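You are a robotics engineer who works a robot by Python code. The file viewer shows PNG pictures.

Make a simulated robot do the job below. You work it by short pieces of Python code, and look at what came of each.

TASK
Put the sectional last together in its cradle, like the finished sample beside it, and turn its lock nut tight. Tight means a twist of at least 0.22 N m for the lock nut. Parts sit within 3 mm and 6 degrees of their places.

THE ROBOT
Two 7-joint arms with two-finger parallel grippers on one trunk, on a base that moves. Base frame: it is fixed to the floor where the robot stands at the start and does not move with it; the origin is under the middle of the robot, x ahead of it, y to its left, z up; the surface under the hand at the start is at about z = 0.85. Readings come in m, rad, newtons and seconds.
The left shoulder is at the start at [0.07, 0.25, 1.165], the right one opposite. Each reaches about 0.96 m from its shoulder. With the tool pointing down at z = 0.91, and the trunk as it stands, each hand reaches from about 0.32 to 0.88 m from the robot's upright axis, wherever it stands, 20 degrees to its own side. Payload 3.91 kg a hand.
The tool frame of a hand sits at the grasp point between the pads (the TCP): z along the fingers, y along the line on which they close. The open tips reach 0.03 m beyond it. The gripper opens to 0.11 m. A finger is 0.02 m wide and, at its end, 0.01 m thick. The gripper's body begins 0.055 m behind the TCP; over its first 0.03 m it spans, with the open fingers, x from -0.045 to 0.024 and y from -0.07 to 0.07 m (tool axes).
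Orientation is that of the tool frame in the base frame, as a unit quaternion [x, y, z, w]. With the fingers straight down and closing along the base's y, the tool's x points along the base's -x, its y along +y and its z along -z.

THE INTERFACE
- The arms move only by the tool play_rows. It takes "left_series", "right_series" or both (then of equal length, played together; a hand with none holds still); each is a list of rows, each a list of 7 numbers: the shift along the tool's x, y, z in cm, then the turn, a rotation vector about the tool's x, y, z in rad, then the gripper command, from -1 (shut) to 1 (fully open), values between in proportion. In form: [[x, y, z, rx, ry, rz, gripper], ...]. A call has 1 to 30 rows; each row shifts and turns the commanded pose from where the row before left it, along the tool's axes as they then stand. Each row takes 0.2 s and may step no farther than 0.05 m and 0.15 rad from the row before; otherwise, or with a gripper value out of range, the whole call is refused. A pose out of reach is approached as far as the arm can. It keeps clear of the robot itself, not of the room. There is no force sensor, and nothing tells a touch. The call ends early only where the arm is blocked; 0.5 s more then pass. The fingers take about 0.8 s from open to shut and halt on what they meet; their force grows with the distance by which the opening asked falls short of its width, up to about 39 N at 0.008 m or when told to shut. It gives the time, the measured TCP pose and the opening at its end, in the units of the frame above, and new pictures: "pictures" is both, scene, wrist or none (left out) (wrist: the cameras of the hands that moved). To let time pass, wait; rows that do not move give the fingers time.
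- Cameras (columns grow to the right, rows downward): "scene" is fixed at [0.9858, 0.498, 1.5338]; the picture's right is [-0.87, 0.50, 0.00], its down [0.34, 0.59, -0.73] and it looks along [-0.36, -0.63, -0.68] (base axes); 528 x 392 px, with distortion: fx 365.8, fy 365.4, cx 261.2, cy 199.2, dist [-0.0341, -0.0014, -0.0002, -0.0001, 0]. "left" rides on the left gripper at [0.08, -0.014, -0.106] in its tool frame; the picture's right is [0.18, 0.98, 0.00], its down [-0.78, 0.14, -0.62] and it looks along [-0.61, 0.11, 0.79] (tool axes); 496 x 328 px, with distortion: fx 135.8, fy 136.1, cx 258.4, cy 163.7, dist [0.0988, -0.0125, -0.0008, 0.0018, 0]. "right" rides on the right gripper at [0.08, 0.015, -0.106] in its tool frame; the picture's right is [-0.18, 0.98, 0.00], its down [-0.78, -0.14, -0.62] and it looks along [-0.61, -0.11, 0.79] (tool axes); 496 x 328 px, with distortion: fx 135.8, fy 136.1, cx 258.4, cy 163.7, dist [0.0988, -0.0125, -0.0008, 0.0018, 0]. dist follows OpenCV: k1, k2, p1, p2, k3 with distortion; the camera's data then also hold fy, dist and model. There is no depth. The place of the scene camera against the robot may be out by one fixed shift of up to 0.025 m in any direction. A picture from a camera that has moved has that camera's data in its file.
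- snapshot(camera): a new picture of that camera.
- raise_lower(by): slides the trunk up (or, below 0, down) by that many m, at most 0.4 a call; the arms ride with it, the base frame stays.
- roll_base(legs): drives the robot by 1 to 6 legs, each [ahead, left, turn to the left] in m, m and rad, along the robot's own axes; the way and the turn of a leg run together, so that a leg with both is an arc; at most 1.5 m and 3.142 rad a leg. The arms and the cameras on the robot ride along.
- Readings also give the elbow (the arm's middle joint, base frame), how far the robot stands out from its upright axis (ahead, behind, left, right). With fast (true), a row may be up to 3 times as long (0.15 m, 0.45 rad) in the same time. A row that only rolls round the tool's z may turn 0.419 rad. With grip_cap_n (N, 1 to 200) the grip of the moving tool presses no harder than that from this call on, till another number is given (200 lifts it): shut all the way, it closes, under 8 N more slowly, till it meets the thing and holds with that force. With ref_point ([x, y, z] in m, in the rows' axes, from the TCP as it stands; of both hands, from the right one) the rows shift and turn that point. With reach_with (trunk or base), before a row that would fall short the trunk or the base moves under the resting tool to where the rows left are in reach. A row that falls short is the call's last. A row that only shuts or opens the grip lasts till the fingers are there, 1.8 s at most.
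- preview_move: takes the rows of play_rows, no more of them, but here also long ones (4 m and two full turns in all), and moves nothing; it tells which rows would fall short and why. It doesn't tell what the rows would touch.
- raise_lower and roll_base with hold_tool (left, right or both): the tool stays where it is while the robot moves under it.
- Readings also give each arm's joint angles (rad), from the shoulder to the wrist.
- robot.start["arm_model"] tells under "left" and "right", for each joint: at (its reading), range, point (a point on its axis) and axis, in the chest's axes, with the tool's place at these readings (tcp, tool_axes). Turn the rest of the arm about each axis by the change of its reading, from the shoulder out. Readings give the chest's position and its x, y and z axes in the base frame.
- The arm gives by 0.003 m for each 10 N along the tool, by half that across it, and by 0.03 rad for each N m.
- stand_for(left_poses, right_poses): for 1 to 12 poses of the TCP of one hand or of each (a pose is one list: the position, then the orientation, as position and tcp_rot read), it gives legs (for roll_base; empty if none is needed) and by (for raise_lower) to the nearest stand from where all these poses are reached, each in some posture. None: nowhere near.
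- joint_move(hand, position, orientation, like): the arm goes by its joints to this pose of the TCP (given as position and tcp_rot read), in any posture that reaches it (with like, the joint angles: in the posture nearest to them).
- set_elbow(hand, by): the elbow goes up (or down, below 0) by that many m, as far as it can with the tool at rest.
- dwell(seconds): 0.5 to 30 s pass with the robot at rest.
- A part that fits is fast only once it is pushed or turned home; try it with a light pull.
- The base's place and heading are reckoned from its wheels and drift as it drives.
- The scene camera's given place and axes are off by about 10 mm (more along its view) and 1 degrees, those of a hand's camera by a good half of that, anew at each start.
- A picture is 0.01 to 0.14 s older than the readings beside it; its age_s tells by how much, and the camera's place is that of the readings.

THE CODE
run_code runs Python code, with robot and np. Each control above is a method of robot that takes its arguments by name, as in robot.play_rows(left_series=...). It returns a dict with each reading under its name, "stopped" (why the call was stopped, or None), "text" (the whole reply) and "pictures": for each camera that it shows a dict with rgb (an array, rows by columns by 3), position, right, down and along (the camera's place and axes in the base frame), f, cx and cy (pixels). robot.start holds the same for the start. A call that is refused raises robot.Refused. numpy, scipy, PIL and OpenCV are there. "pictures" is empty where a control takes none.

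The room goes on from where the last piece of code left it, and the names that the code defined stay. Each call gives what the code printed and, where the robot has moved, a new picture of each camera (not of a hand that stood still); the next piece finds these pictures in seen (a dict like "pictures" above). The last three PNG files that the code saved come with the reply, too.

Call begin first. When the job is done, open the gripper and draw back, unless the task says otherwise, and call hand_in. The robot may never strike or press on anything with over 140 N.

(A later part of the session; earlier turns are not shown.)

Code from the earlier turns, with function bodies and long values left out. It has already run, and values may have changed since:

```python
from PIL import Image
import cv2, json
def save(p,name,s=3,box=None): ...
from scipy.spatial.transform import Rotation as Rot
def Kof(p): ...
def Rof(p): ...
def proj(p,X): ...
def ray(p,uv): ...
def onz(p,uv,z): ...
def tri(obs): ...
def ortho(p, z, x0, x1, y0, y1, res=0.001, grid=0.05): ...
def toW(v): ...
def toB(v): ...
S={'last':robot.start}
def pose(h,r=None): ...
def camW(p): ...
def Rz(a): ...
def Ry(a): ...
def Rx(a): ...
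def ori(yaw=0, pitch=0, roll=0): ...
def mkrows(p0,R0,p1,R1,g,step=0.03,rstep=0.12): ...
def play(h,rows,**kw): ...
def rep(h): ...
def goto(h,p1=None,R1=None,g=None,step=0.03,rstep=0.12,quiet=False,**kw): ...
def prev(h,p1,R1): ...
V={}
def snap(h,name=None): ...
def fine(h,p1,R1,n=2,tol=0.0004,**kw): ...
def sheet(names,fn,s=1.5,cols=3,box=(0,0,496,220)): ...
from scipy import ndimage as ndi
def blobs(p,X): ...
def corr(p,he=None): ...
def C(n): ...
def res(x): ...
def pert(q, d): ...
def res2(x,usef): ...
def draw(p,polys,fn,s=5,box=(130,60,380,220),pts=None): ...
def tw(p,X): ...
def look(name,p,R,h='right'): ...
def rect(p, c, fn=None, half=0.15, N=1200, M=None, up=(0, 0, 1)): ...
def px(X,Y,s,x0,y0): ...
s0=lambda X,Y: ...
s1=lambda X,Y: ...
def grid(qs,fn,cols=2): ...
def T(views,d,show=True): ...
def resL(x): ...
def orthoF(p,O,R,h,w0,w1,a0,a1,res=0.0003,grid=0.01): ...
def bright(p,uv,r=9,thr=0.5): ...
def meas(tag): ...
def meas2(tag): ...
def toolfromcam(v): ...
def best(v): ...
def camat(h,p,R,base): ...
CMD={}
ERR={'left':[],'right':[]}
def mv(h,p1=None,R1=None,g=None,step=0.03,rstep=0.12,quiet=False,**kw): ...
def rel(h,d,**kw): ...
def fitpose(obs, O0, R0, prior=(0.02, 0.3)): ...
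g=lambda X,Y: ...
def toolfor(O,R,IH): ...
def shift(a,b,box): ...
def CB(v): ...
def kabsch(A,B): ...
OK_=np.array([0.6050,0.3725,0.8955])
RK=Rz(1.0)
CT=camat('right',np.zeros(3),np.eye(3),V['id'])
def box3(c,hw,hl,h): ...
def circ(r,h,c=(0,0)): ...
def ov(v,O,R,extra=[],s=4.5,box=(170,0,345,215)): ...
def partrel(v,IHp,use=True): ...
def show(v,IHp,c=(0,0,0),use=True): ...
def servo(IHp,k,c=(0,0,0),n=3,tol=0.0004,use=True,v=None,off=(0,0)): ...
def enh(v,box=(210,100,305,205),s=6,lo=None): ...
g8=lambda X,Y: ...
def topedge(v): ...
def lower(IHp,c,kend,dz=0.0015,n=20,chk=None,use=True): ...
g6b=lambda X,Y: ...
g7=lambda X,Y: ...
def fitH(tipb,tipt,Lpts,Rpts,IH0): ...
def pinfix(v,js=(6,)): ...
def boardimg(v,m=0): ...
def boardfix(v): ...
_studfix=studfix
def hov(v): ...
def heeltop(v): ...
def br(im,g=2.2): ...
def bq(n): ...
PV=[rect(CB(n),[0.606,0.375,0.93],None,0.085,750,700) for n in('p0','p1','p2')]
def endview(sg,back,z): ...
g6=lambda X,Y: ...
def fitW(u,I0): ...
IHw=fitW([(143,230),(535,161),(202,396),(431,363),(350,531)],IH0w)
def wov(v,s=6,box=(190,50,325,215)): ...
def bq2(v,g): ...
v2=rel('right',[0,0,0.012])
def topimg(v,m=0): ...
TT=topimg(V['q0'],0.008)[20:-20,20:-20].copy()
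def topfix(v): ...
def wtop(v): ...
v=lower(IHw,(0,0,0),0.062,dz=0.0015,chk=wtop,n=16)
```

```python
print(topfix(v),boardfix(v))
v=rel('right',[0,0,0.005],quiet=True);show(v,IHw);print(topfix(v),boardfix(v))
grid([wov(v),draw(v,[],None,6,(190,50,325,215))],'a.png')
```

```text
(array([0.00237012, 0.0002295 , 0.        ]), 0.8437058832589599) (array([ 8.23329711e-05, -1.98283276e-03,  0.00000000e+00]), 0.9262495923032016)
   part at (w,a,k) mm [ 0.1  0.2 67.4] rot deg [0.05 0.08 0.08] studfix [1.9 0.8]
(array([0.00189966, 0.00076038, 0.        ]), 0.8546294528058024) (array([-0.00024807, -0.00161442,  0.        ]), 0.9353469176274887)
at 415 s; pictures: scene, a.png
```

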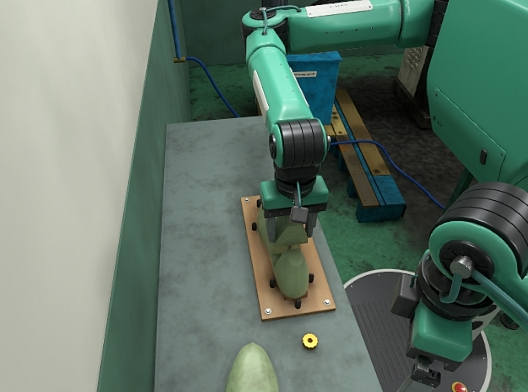

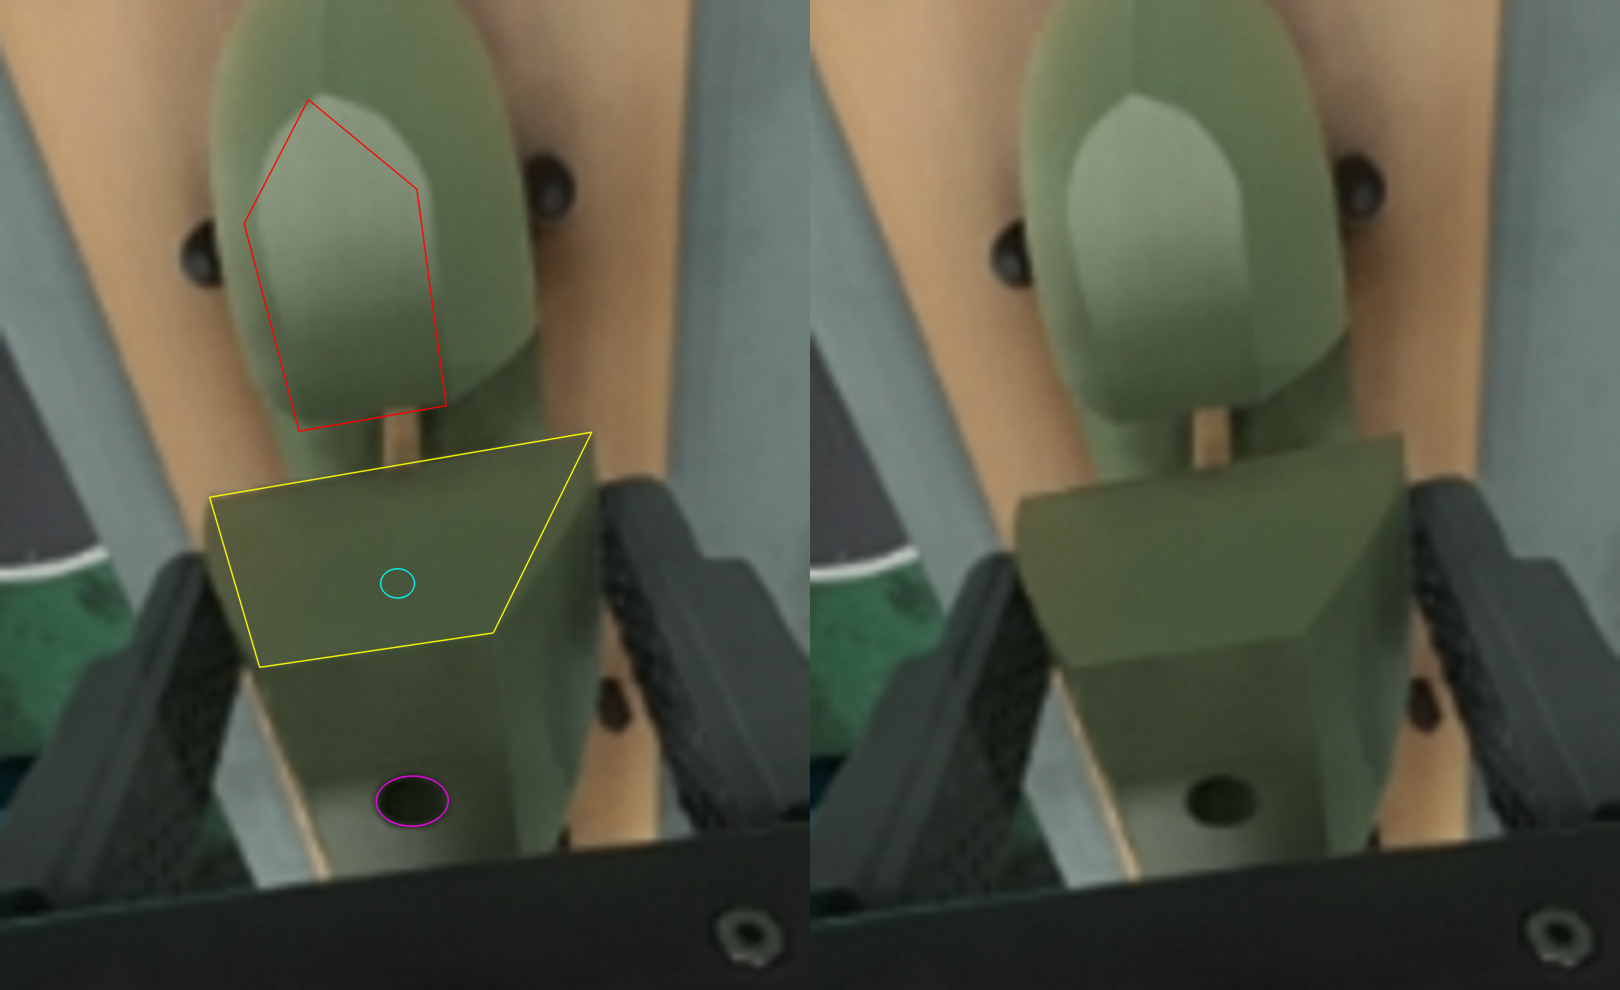

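```python
def shank(v):
    # sample the plane a=0 of the key's frame, below the key; return w of the bright band
    ws=np.arange(-0.008,0.008,0.0001);out=[]
    g=v['rgb'].astype(float);f=g[:,:,0]-0.6*g[:,:,1]
    for k in(-0.038,-0.042,-0.046):
        U=proj(CT,IHw[0]+np.c_[ws,ws*0,ws*0+k]@IHw[1].T)
        pr=ndi.map_coordinates(f,[U[:,1],U[:,0]],order=3);m=np.clip(pr-(pr.min()+0.4*np.ptp(pr)),0,None)
        out.append(round(float((m*ws).sum()/m.sum()*1000),2))
    return out
print(shank(v))
Xs=np.array([[w_,0,k] for k in(-0.038,-0.046) for w_ in(-0.004,0,0.004)])
im=draw(CT|{'rgb':br(v['rgb'],1.8)},[],'a.png',16,(235,105,280,140),pts=IHw[0]+Xs@IHw[1].T)
```

```text
[-1.13, -1.26, -1.32]
at 415 s; pictures: a.png
```

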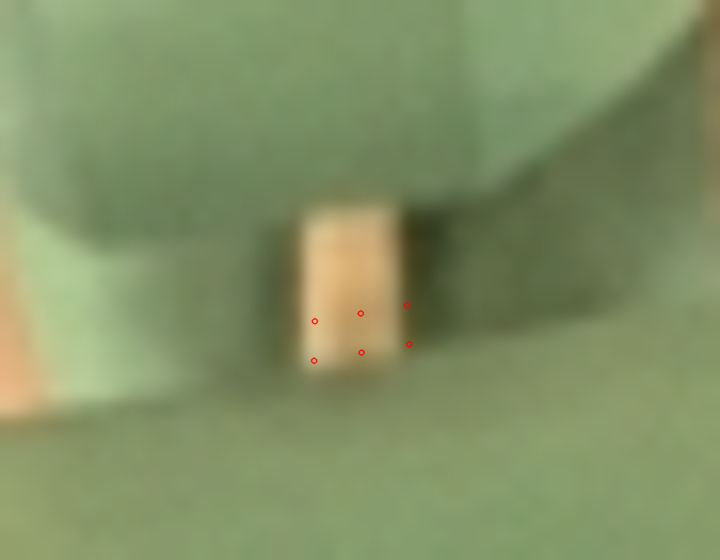

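```python
studfix=lambda v:(np.array([0.0006,0.0004,0]),0)
v=rel('right',[-0.0014,0,0.0005],quiet=True);show(v,IHw);print(shank(v))
v=lower(IHw,(0,0,0),0.058,dz=0.0015,chk=wtop,n=8);print(shank(v))
```

```text
part at (w,a,k) mm [ 0.3  0.  67.2] rot deg [ 0.09 -0.03  0.15] studfix [0.6 0.4]
[0.78, 0.63, 0.77]
   part at (w,a,k) mm [ 0.6 -0.4 66.1] rot deg [0.09 0.06 0.02] studfix [0.6 0.4]
      lag 0.4 [258.0, 182.9] 0.0635
   part at (w,a,k) mm [ 0.6 -0.8 65.6] rot deg [ 0.14 -0.02  0.03] studfix [0.6 0.4]
      lag 1.4 [258.0, 182.8] 0.0635
   part at (w,a,k) mm [ 0.7 -0.9 65.5] rot deg [ 0.11 -0.04  0.03] studfix [0.6 0.4]
      lag 2.8 [258.0, 182.8] 0.0635
[0.87, 0.65, 0.67]
at 417 s; pictures: scene
```

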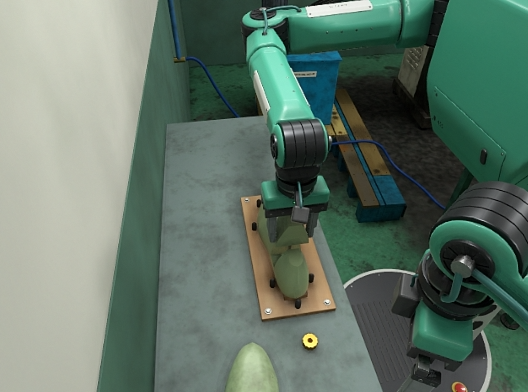

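```python
def gap(v,kk):
    # bright shank seen between heel-top edge and the key's lower edge; kk = height of key bottom over heel top
    g=v['rgb'].astype(float);f=g[:,:,0]-0.6*g[:,:,1]
    ys=np.arange(112,134,0.05);col=np.arange(250,264);x0=col[np.argmax(ndi.uniform_filter1d(f[121:125,250:264].mean(0),4))]-0.5
    pr=np.mean([ndi.map_coordinates(f,[ys+0.17*(x0-x),np.full(len(ys),x)],order=3) for x in(x0-1,x0,x0+1)],0);d=np.gradient(ndi.gaussian_filter1d(pr,8))
    y1,y2=ys[np.argmax(d)],ys[np.argmin(d)]
    q=dict(CT);q['position']=(CT['position']-IHw[0])@IHw[1]
    for k in('right','down','along'): q[k]=CT[k]@IHw[1]
    a1=onz(q,[(x0,y1)],-kk)[0][1];a2=onz(q,[(x0,y2)],0)[0][1]
    return round(a1*1000,2),round(a2*1000,2)
print(gap(v,0.0))
q=CB('p1');print('p1 heel front edge - stud',(onz(PV[1],[(260.5,329)],0.960)-onz(PV[1],[(387,331)],0.9733))@RK, 'instep edge',(onz(PV[1],[(516.5,349)],0.960)-onz(PV[1],[(387,331)],0.9733))@RK)
draw(CT|{'rgb':br(v['rgb'],1.8)},[],'a.png',16,(235,105,280,140),pts=IHw[0]+np.vstack([Xs,[[0,0.0243,0],[0,0.0158,0]]])@IHw[1].T);
```

```text
(np.float64(25.32), np.float64(15.91))
p1 heel front edge - stud [[-0.00023297  0.02428927 -0.0133    ]] instep edge [[ 0.00037133 -0.02516523 -0.0133    ]]
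at 417 s; pictures: a.png
```

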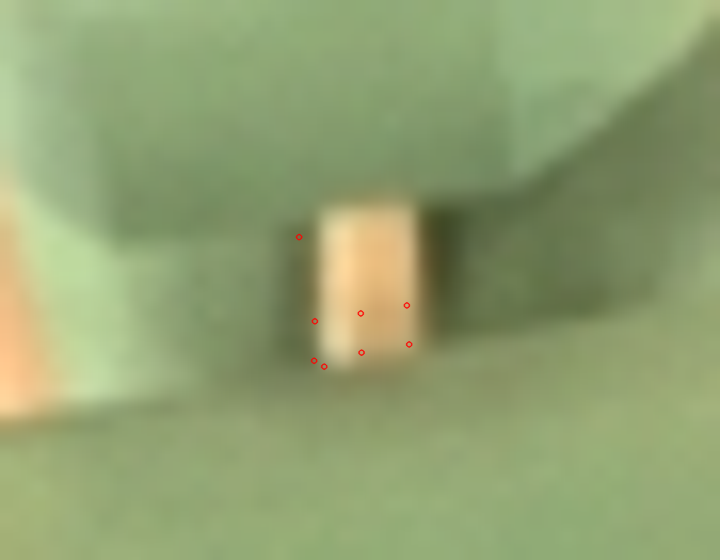

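```python
def direct(v):
    k=partrel(v,IHw)[0][2]-0.0011-0.0645
    a1,a2=gap(v,k);return np.array([-(np.mean(shank(v))+0.2),24.3-(a1-(a2-15.8))]),k
v=rel('right',[0,0,0.0045],quiet=True)
for i in range(6):
    e,k=direct(v);print(np.round(e,2),round(k*1000,1))
    if np.abs(e).max()<0.3: break
    v=rel('right',np.r_[-e*0.0007,0],quiet=True)
for i in range(5):
    v=rel('right',[0,0,-0.0012],quiet=True);e,k=direct(v);print('down',np.round(e,2),round(k*1000,1),np.round(ERR['right'][-1][2]*1000,1))
    if ERR['right'][-1][2]>0.0035 or k<-0.003: break
```

```text
[-0.83 -0.03] 2.8
[ 0.24 -0.4 ] 3.1
[ 0.26 -0.5 ] 3.1
[-0.95 -0.33] 2.2
[ 0.06 -0.34] 2.0
[ 0.01 -0.22] 2.0
down [-0.35  0.03] 1.2 2.4
down [-0.33  0.12] -0.8 1.6
down [-0.61  0.37] -2.0 1.6
down [0.45 0.2 ] -3.4 1.4
at 421 s; pictures: scene, right
```

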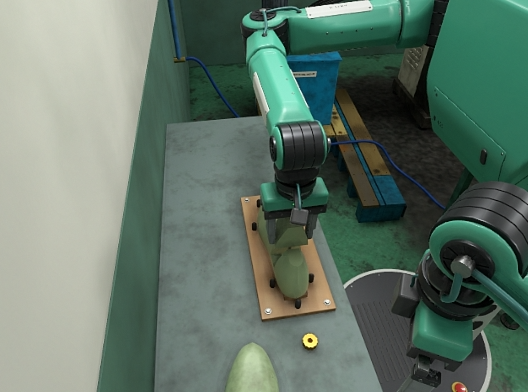

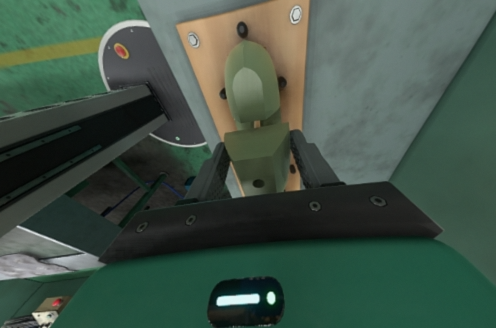

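```python
v=lower(IHw,(0,0,0),0.008,dz=0.003,chk=wtop,n=19)
Image.fromarray(draw(v,[],None,6,(190,50,325,215))).save('a.png')
```

```text
part at (w,a,k) mm [ 2.9  1.4 60.5] rot deg [0.16 0.07 0.09] studfix [0.6 0.4]
      lag 1.3 [258.0, 182.8] 0.0635
   part at (w,a,k) mm [ 1.3  0.4 57.5] rot deg [0.19 0.   0.05] studfix [0.6 0.4]
      lag 1.3 [258.0, 182.8] 0.0635
   part at (w,a,k) mm [ 1.2 -0.  54. ] rot deg [ 0.15  0.01 -0.02] studfix [0.6 0.4]
      lag 0.8 [258.0, 182.8] 0.0635
   part at (w,a,k) mm [ 1.5 -0.3 50.4] rot deg [0.08 0.1  0.07] studfix [0.6 0.4]
      lag 0.2 [258.0, 182.8] 0.0635
   part at (w,a,k) mm [ 1.9 -0.3 48.4] rot deg [0.16 0.08 0.04] studfix [0.6 0.4]
      lag 1.2 [258.0, 182.9] 0.0635
   part at (w,a,k) mm [ 1.9  0.5 44.8] rot deg [0.25 0.02 0.12] studfix [0.6 0.4]
      lag 0.6 [258.0, 182.8] 0.0635
   part at (w,a,k) mm [ 0.5  0.1 41.9] rot deg [0.14 0.04 0.04] studfix [0.6 0.4]
      lag 0.7 [258.0, 182.8] 0.0635
   part at (w,a,k) mm [ 1.3 -0.8 39.1] rot deg [0.14 0.18 0.09] studfix [0.6 0.4]
      lag 0.9 [258.0, 182.9] 0.0633
   part at (w,a,k) mm [ 2.2  0.  36.3] rot deg [0.11 0.02 0.01] studfix [0.6 0.4]
      lag 1.1 [258.0, 182.8] 0.0633
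   part at (w,a,k) mm [ 1.7 -0.4 32.5] rot deg [ 0.11  0.01 -0.02] studfix [0.6 0.4]
      lag 0.3 [258.1, 182.8] 0.0633
   part at (w,a,k) mm [ 1.7  0.2 29.3] rot deg [0.13 0.04 0.01] studfix [0.6 0.4]
      lag 0.2 [258.2, 182.8] 0.0633
   part at (w,a,k) mm [ 2.3  0.3 26.8] rot deg [ 0.09 -0.   -0.07] studfix [0.6 0.4]
      lag 0.6 [258.1, 182.9] 0.0633
   part at (w,a,k) mm [ 1.   0.3 23.8] rot deg [0.14 0.1  0.06] studfix [0.6 0.4]
      lag 0.7 [258.1, 182.9] 0.0633
   part at (w,a,k) mm [ 2.3  1.7 21.4] rot deg [ 0.18  0.   -0.02] studfix [0.6 0.4]
      lag 1.2 [258.2, 182.8] 0.0633
   part at (w,a,k) mm [ 2.   0.8 18.6] rot deg [0.08 0.06 0.06] studfix [0.6 0.4]
      lag 1.4 [258.4, 184.1] 0.0633
at 429 s; pictures: scene, right, a.png
```

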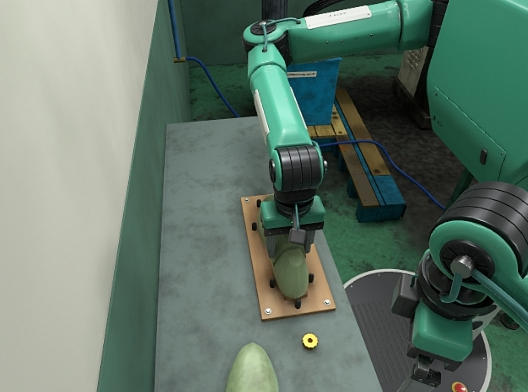

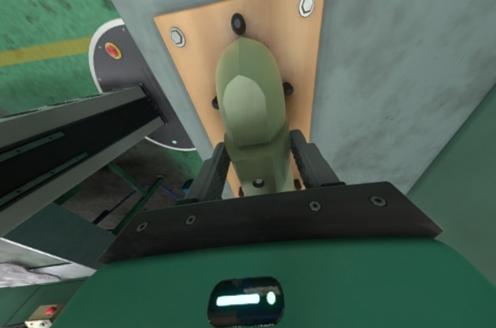

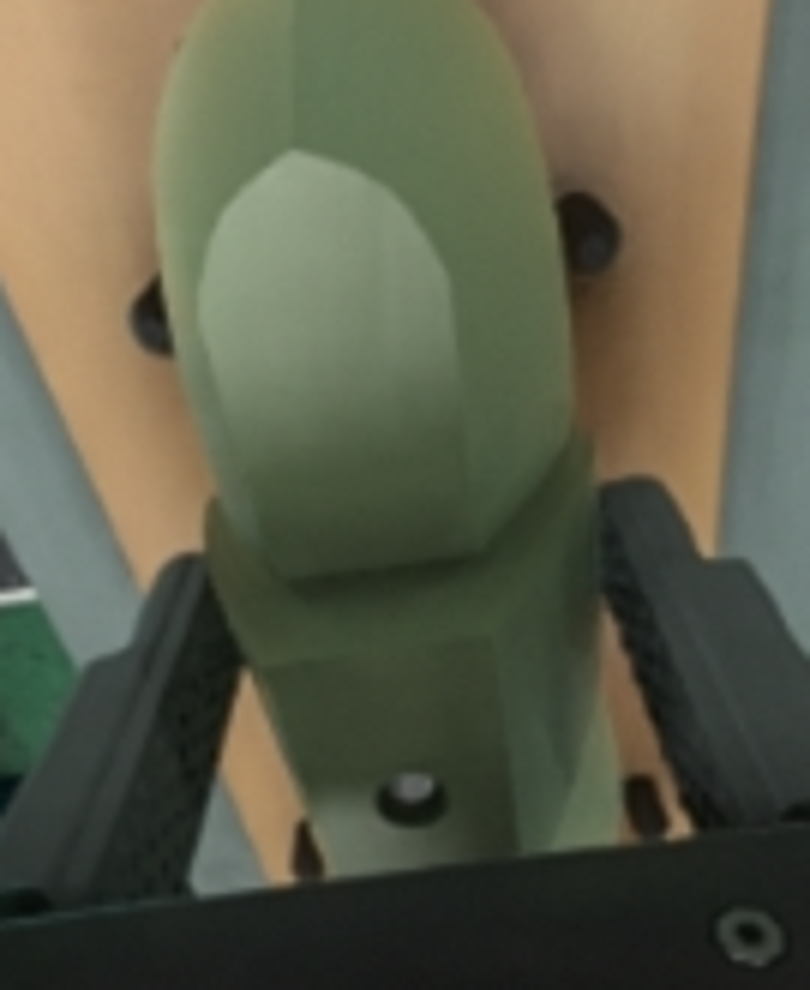

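```python
rel('right',[-0.0006,-0.0003,0],quiet=True)
v=lower(IHw,(0,0,0),-0.003,dz=0.002,n=14)
Image.fromarray(draw(v,[],None,6,(190,50,325,215))).save('a.png')
```

```text
part at (w,a,k) mm [ 1.6  0.4 17. ] rot deg [ 0.16 -0.06  0.03] studfix [0.6 0.4]
      lag 0.4 0 0.0633
   part at (w,a,k) mm [ 0.7 -0.1 14.2] rot deg [-0.05  0.07  0.12] studfix [0.6 0.4]
      lag -0.5 0 0.0633
   part at (w,a,k) mm [ 1.   0.8 13.6] rot deg [0.12 0.04 0.01] studfix [0.6 0.4]
      lag 0.9 0 0.0633
   part at (w,a,k) mm [ 1.2  0.3 11.1] rot deg [ 0.09 -0.01  0.01] studfix [0.6 0.4]
      lag 0.5 0 0.0633
   part at (w,a,k) mm [1.  0.  7.5] rot deg [0.14 0.02 0.1 ] studfix [0.6 0.4]
      lag -1.1 0 0.0633
   part at (w,a,k) mm [ 1.3 -0.1  6.4] rot deg [0.11 0.05 0.1 ] studfix [0.6 0.4]
      lag -0.2 0 0.0633
   part at (w,a,k) mm [ 1.6 -0.8  4.1] rot deg [0.1  0.07 0.09] studfix [0.6 0.4]
      lag -0.5 0 0.0633
   part at (w,a,k) mm [0.5 0.7 2.2] rot deg [0.11 0.05 0.04] studfix [0.6 0.4]
      lag -0.4 0 0.0633
   part at (w,a,k) mm [1.1 0.9 1.2] rot deg [0.21 0.03 0.04] studfix [0.6 0.4]
      lag 0.6 0 0.0633
   part at (w,a,k) mm [1.1 0.8 1.1] rot deg [0.26 0.11 0.05] studfix [0.6 0.4]
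      lag 2.5 0 0.0633
at 435 s; pictures: scene, right, a.png
```

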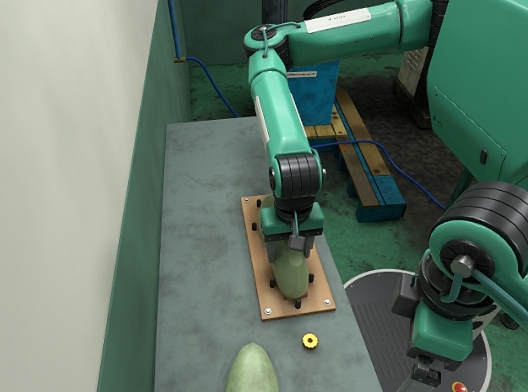

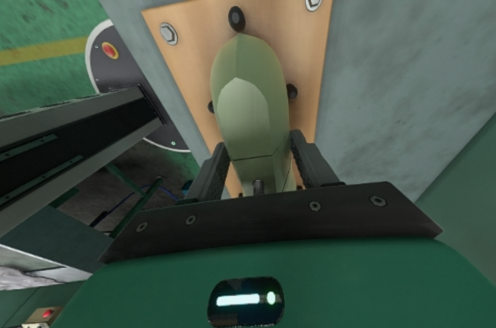

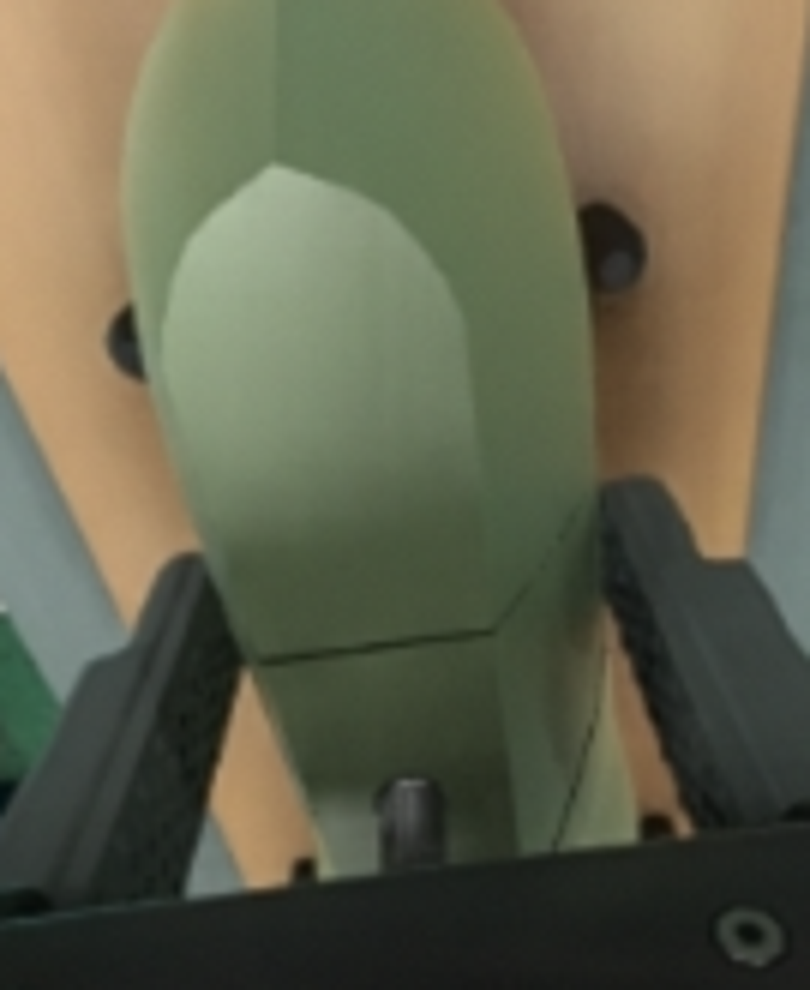

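```python
rel('right',[0,0,0.002],quiet=True)
play('right',[[0,0,0,0,0,0,0.35]]);play('right',[[0,0,0,0,0,0,0.7]])
rel('right',[0,0,0.10],step=0.015)
studfix=_studfix
V['t0']=mv('right',[0.66,0.36,1.04],ori(0),g=1)
V['t1']=mv('right',[0.59,0.36,1.03],ori(0,25))
mv('left',[0.50,0.72,1.16],ori(-30));print(toW(S['last']['left_elbow']))
V['t2']=mv('right',[0.60,0.46,1.04],ori(0))
V['t3']=mv('right',[0.63,0.53,0.97],ori(0),step=0.015)
V['t4']=mv('right',[0.60,0.54,0.935],ori(0),step=0.012)
grid([rect(CB('t0'),[0.606,0.3725,0.96],None,0.05,700,600),rect(CB('t1'),[0.606,0.3725,0.95],None,0.05,700,600)]+[rect(CB(n),[0.5986,0.54,0.86],None,0.03,700,600) for n in('t3','t4')],'a.png')
print(studfix(V['t0'],10))
```

```text
right cmd [0.6067 0.375  1.0314] err mm [ 0.3 -1.4  2.2] mrad [-3.2 -2.7  6. ] open 0.0932 q7 0.019
right cmd [0.66 0.36 1.04] err mm [ 1.5 -1.2  1.8] mrad [-8.3  5.1  4.1] open 0.1099 q7 -1.682
right cmd [0.59 0.36 1.03] err mm [ 2.3 -1.4  2.7] mrad [-4.7 -0.9  9.9] open 0.1099 q7 -1.225
left cmd [0.5  0.72 1.16] err mm [-2.1  0.3 -2.2] mrad [-4.  -6.6  4.9] open 0.1101 q7 0.241
[0.22100014 0.95405782 1.2576    ]
right cmd [0.6  0.46 1.04] err mm [ 1.  -0.5  0.5] mrad [-4.2  4.9  8.7] open 0.1099 q7 -1.515
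right cmd [0.63 0.53 0.97] err mm [-0.1 -0.7  2.3] mrad [-5.9  1.6 11.3] open 0.1099 q7 -1.642
right cmd [0.6   0.54  0.935] err mm [ 1.2 -2.7  2.3] mrad [-2.5  1.  11. ] open 0.1099 q7 -1.578
(array([0.00151885, 0.00096929, 0.        ]), array([263.41797694,  74.16535639]))
at 448 s; pictures: scene, right, left, a.png
```

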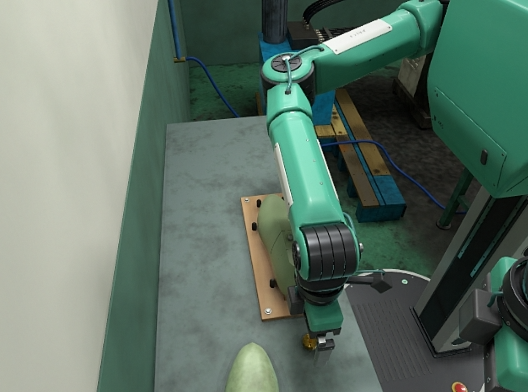

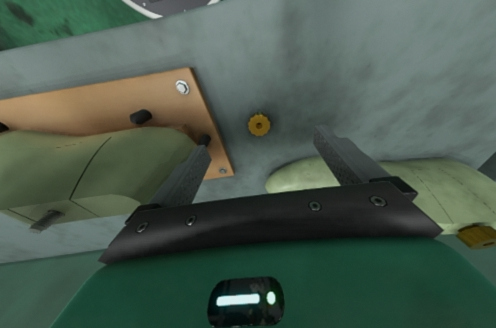

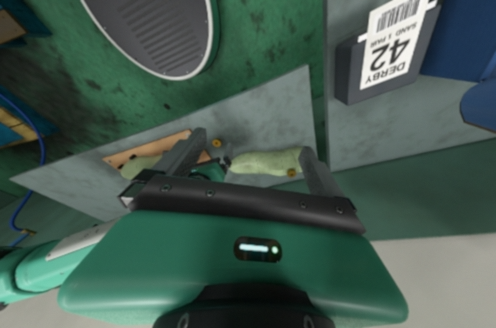

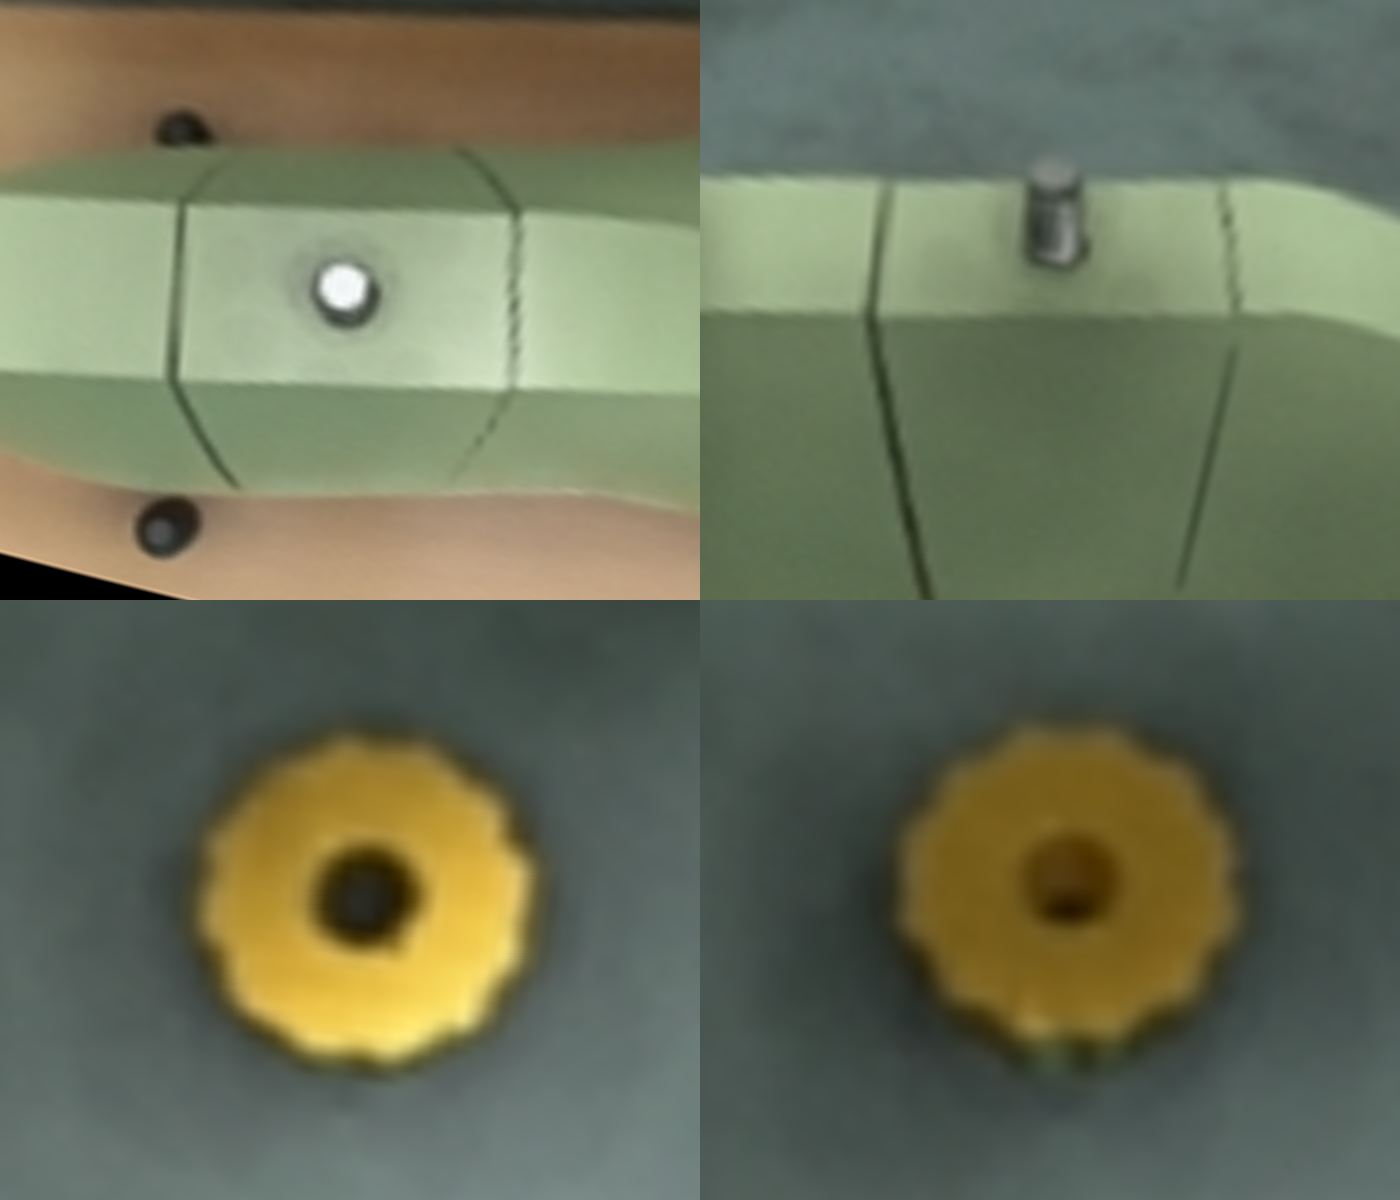

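```python
NV=[rect(CB(n),[0.5986,0.54,0.86],None,0.03,700,600) for n in('t3','t4')]
print(onz(NV[0],[(366,296)],0.865),onz(NV[1],[(370,280)],0.865))
rb_=onz(NV[1],[(342,126),(416,128),(530,246),(538,316),(405,436),(337,438),(200,325),(197,252)],0.865);cn=onz(NV[1],[(370,280)],0.865)[0]
print(np.round(np.degrees(np.arctan2(*(rb_-cn)[:,1::-1].T))%30,1),np.round(np.linalg.norm(rb_-cn,axis=1),4))
def resync(h,n=6):
    e=np.mean(ERR[h][-n:],0);p,R=CMD[h];CMD[h]=(p+e[:3],Rot.from_rotvec(e[3:]).as_matrix()@R);print('resync',np.round(e*1000,1));ERR[h]=[]
resync('right',8)
nut=(onz(NV[0],[(366,296)],0.865)[0]+cn)/2
mv('right',np.r_[nut[:2],0.99],ori(0),g=0.0)
mv('right',np.r_[nut[:2],0.96],ori(-90))
def nuthole(v,X):
    q=CB(v);uv=proj(q,X)[0]
    im=cv2.resize(v['rgb'].astype(np.float32),None,fx=4,fy=4,interpolation=cv2.INTER_CUBIC)
    c=((uv+.5)*4-.5).astype(int);R_=90;x0,y0=c[0]-R_,c[1]-R_;w=im[y0:y0+2*R_,x0:x0+2*R_]
    f=w[:,:,0]-w[:,:,2];hi=np.percentile(f[f>15],60);m=f>0.62*hi
    lab,n=ndi.label(m);m=lab==(np.argmax(np.bincount(lab.ravel())[1:])+1);full=ndi.binary_fill_holes(m)
    yy,xx=np.nonzero(full);a=(np.array([xx.mean()+x0,yy.mean()+y0])+.5)/4-.5
    yy,xx=np.nonzero(full&~m);b=(np.array([xx.mean()+x0,yy.mean()+y0])+.5)/4-.5 if len(xx) else a*np.nan
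    return a,b
v=mv('right',np.r_[nut[:2],0.905],ori(-90),step=0.012)
a,b=nuthole(v,nut);print(a,b,onz(CB(v),[a,b],0.865)-nut)
draw(CB(v),[nut+circ(0.0143,0),nut+circ(0.004,0)],'a.png',10,(215,100,305,170));
```

```text
[[0.59791279 0.53868347 0.865     ]] [[0.59816549 0.53837141 0.865     ]]
[ 1.9  6.7  5.5  9.5  4.1 11.4  8.5 12.6] [0.0145 0.0147 0.0138 0.0143 0.014  0.0142 0.0147 0.0147]
resync [ 0.9 -1.2  2.6 -3.5  2.   7.8]
right cmd [0.598  0.5385 0.99  ] err mm [-0.6  0.9  0.3] mrad [-3.9  2.9 -0.5] open 0.0546 q7 -1.546
right cmd [0.598  0.5385 0.96  ] err mm [-1.6 -1.1 -0.2] mrad [-2.7  2.5 -2. ] open 0.0546 q7 0.016
right cmd [0.598  0.5385 0.905 ] err mm [-2.5 -1.3  0.1] mrad [-1.6  3.1  1.2] open 0.0546 q7 -0.009
[259.17186542 137.70439914] [nan nan] [[-0.00103495  0.00074473  0.        ]
 [        nan         nan         nan]]
at 453 s; pictures: scene, right, a.png
```

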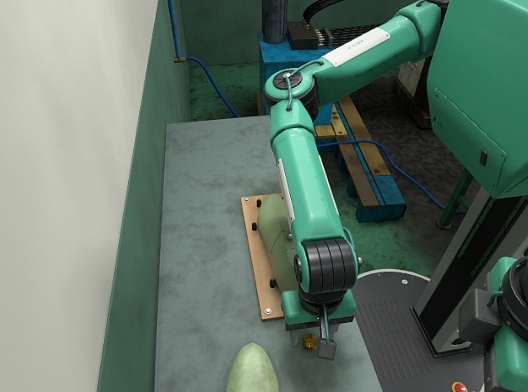

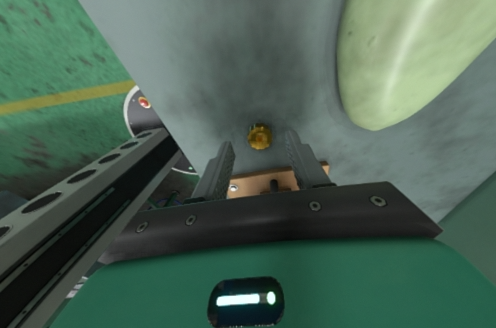

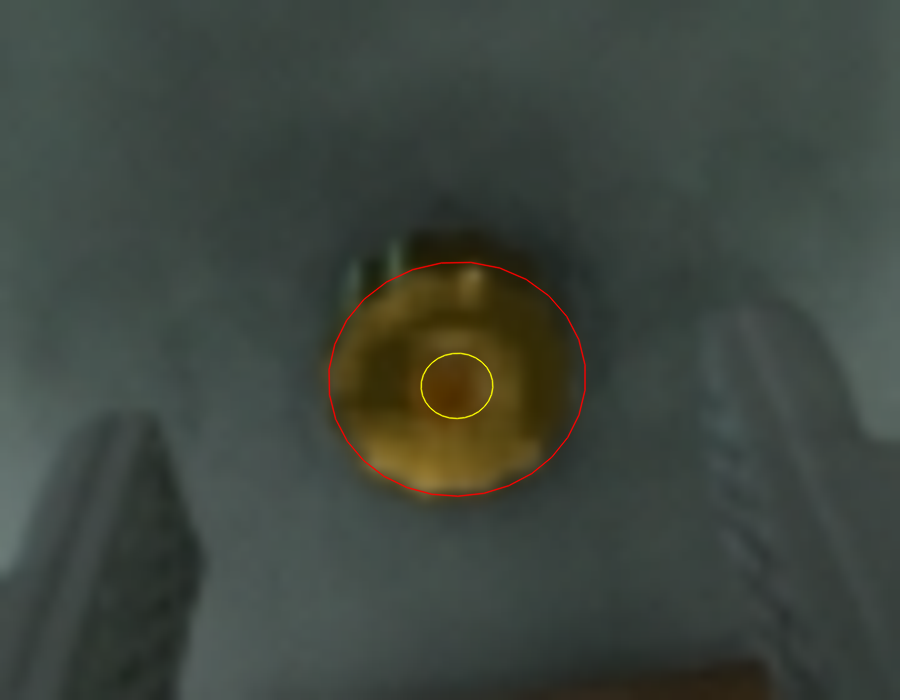

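```python
v=mv('right',np.r_[nut[:2]+[0.0007,0.0012],0.8845],ori(-90),step=0.007)
V['z0']=v
r=play('right',[[0,0,0,0,0,0,-0.3]]);print(r['right_opening'])
r=play('right',[[0,0,0,0,0,0,-1]],grip_cap_n=8);print(r['right_opening'])
r=play('right',[[0,0,0,0,0,0,-1]]*3,grip_cap_n=25);print(r['right_opening'])
V['z1']=mv('right')
V['z2']=rel('right',[0,0,0.02],step=0.007)
V['z3']=rel('right',[0,0,0.11],step=0.02)
grid([br(draw(V[n],[],None,12,(230,118,290,172)),1.6) for n in('z0','z1','z2','z3')],'a.png')
```

```text
right cmd [0.5987 0.5397 0.8845] err mm [-1.7 -1.   0.5] mrad [-2.5  2.9 -0.8] open 0.0546 q7 -0.023
0.0385
0.0274
0.0269
right cmd [0.5987 0.5397 0.8845] err mm [-2.1 -0.9  1.3] mrad [ 0.  -1.3  0.9] open 0.0269 q7 -0.019
right cmd [0.5987 0.5397 0.9045] err mm [-1.4 -0.4 -0.3] mrad [-0.8  0.2 -2. ] open 0.0269 q7 -0.012
right cmd [0.5987 0.5397 1.0145] err mm [-1.9 -1.6 -1. ] mrad [ 0.4 -0.7 -1.3] open 0.0269 q7 0.031
at 460 s; pictures: scene, right, a.png
```

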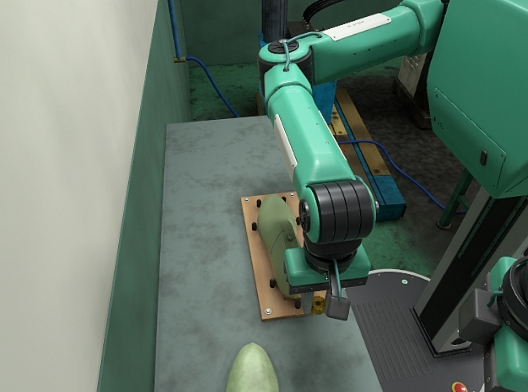

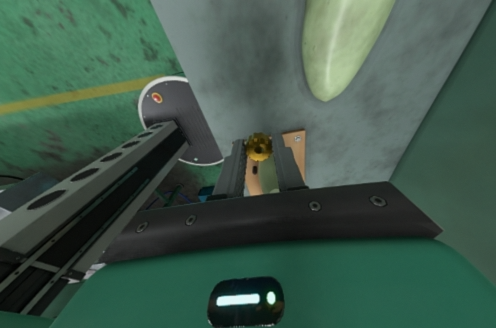

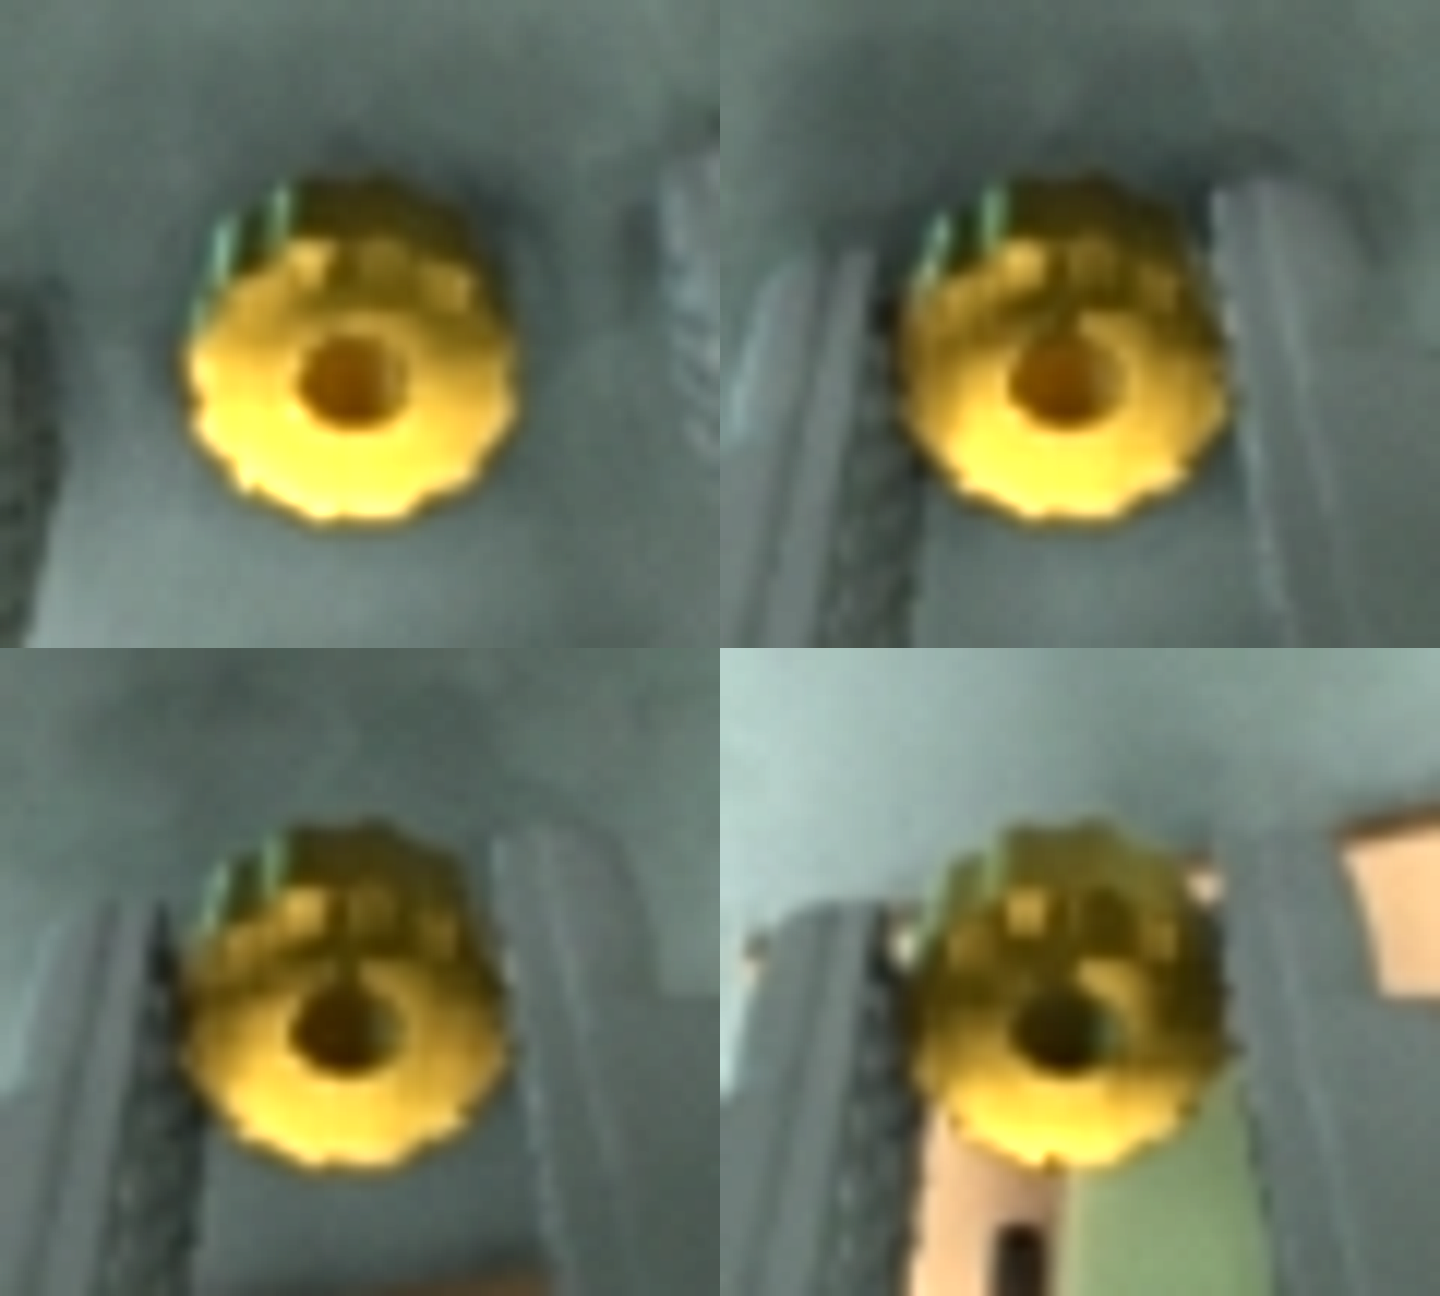

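```python
g12=lambda X,Y:np.array(px(X,Y,12,230,118))
NT=onz(CT,[g12(348,380)],0.0203)[0];print('nut top in tool',NT)
ST=np.array([0.6065,0.3735,0.9733])
def nutpose(yaw,h,xy=None):
    # h: nut's bottom above stud top
    R=ori(yaw);c=ST.copy()
    if xy is not None: c[:2]=xy
    return c+[0,0,h]-R@(NT+[0,0,0.014]),R
mv('right',[0.60,0.44,1.06],ori(-30))
V['y0']=mv('right',*nutpose(70,0.05))
V['y1']=mv('right',*nutpose(70,0.03),step=0.01)
print(S['last']['text'][:900])
def nov(v,s=8,box=(215,100,305,180)):
    q=CB(v);wt=np.array([[0.0127,0.024,0],[-0.0127,0.024,0],[-0.0127,-0.024,0],[0.0127,-0.024,0],[0.0127,0.024,0]])
    return draw(dict(q,rgb=br(q['rgb'],1.4)),[ST+circ(0.003,0),q['tp']+(NT+circ(0.0045,0))@q['tR'].T,ST+[0,0,-0.0135]+wt@RK.T],None,s,box)
grid([nov(V['y0']),nov(V['y1'])],'a.png')
```

```text
nut top in tool [-0.00015358  0.00025313  0.0203    ]
right cmd [0.6  0.44 1.06] err mm [-1.5 -1.7 -0.9] mrad [-3.  -2.1  2.6] open 0.0269 q7 -0.97
right cmd [0.6067 0.3733 1.0576] err mm [-1.3 -0.1  0.5] mrad [-0.5 -3.2  2.7] open 0.0269 q7 -2.744
right cmd [0.6067 0.3733 1.0376] err mm [-1.1 -0.2 -1.6] mrad [-2.3 -1.9  0.6] open 0.0269 q7 -2.742
clock: 467.2
left_position: [0.7292, 0.488, 1.1588]
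left_tcp_rot: [0.433, 0.902, -0.001, 0.002]
left_opening: 0.1101
left_joint angles: [0.77, 1.52, -0.464, 2.299, 1.745, -1.815, 0.243]
left_elbow: [0.5576, 0.8061, 1.2549]
right_position: [0.7004, 0.1242, 1.0361]
right_tcp_rot: [-0.411, 0.912, -0.001, 0.0]
right_opening: 0.0269
right_joint angles: [1.515, 0.197, -1.604, 1.798, -1.637, 1.541, -2.742]
right_elbow: [0.5567, -0.2203, 1.2417]
right joints allow a turn about the tool's z of: [5.76, -0.175]
trunk travel left (down, up): [-0.7, 0.24]
robot x, y, heading: [0.2342, 0.2324, -0.362]
stands out: [0.539, 0.29, 0.727, 0.362]
chest position: [0.2348, 0.2337, 1.2627]
chest axes: [[0.9363, -0.3513, -0.0032], [0.3513, 0.9363, -0.0018], [0.0036, 0.0006, 1.0]]
at 467 s; pictures: scene, right, a.png
```

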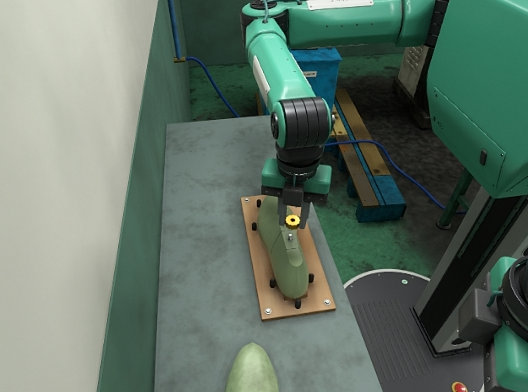

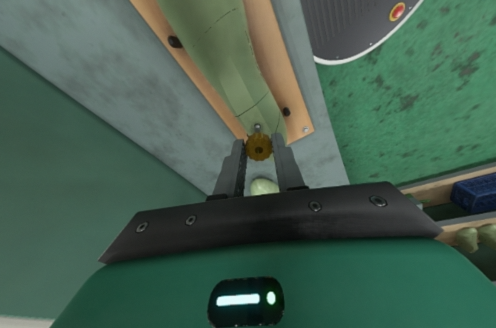

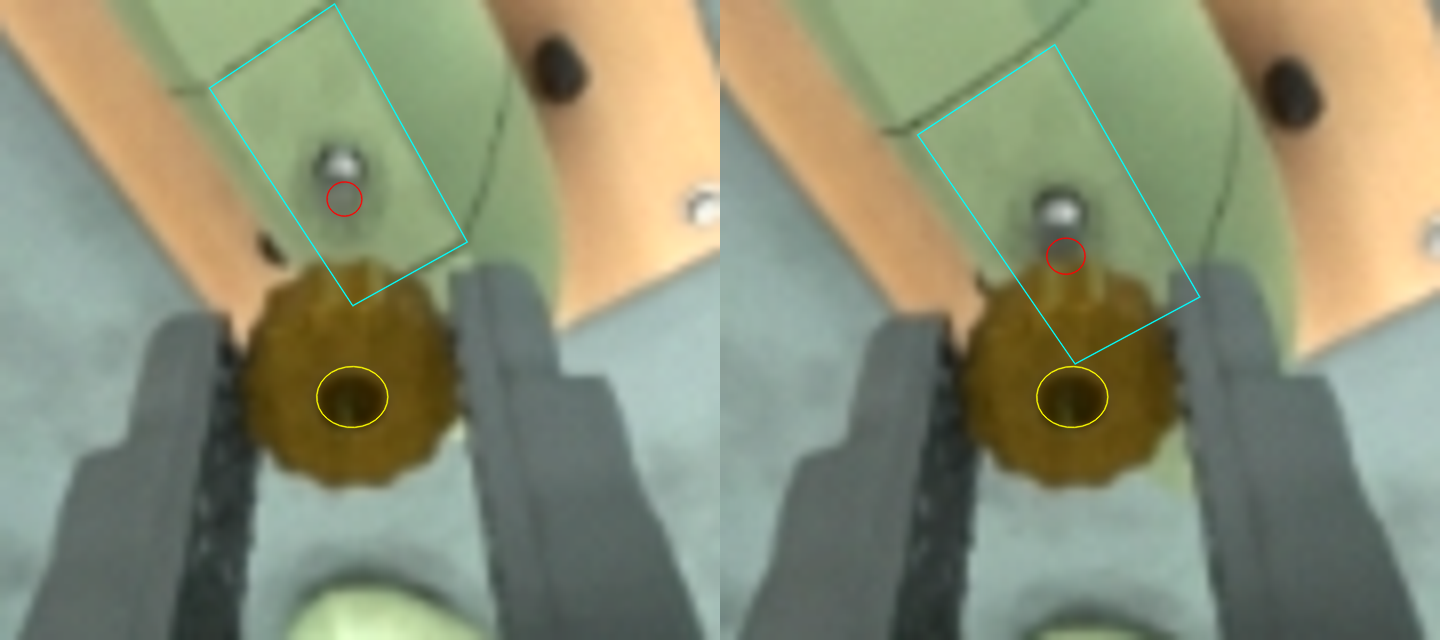

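```python
V['y2']=mv('right',*nutpose(70,0.04),step=0.01)
def so(n,h,g=1.3):
    return orthoF(bq2(V[n],g),ST,RK,h,-0.02,0.02,-0.032,0.032,0.0001,0.005)
grid([so(n,h) for n in('t0','y0','y2') for h in(0,-0.0135)],'a.png')
```

```text
right cmd [0.6067 0.3733 1.0476] err mm [-2.1 -0.3  0.1] mrad [-2.4 -1.2  0.1] open 0.0269 q7 -2.74
at 468 s; pictures: scene, right, a.png
```

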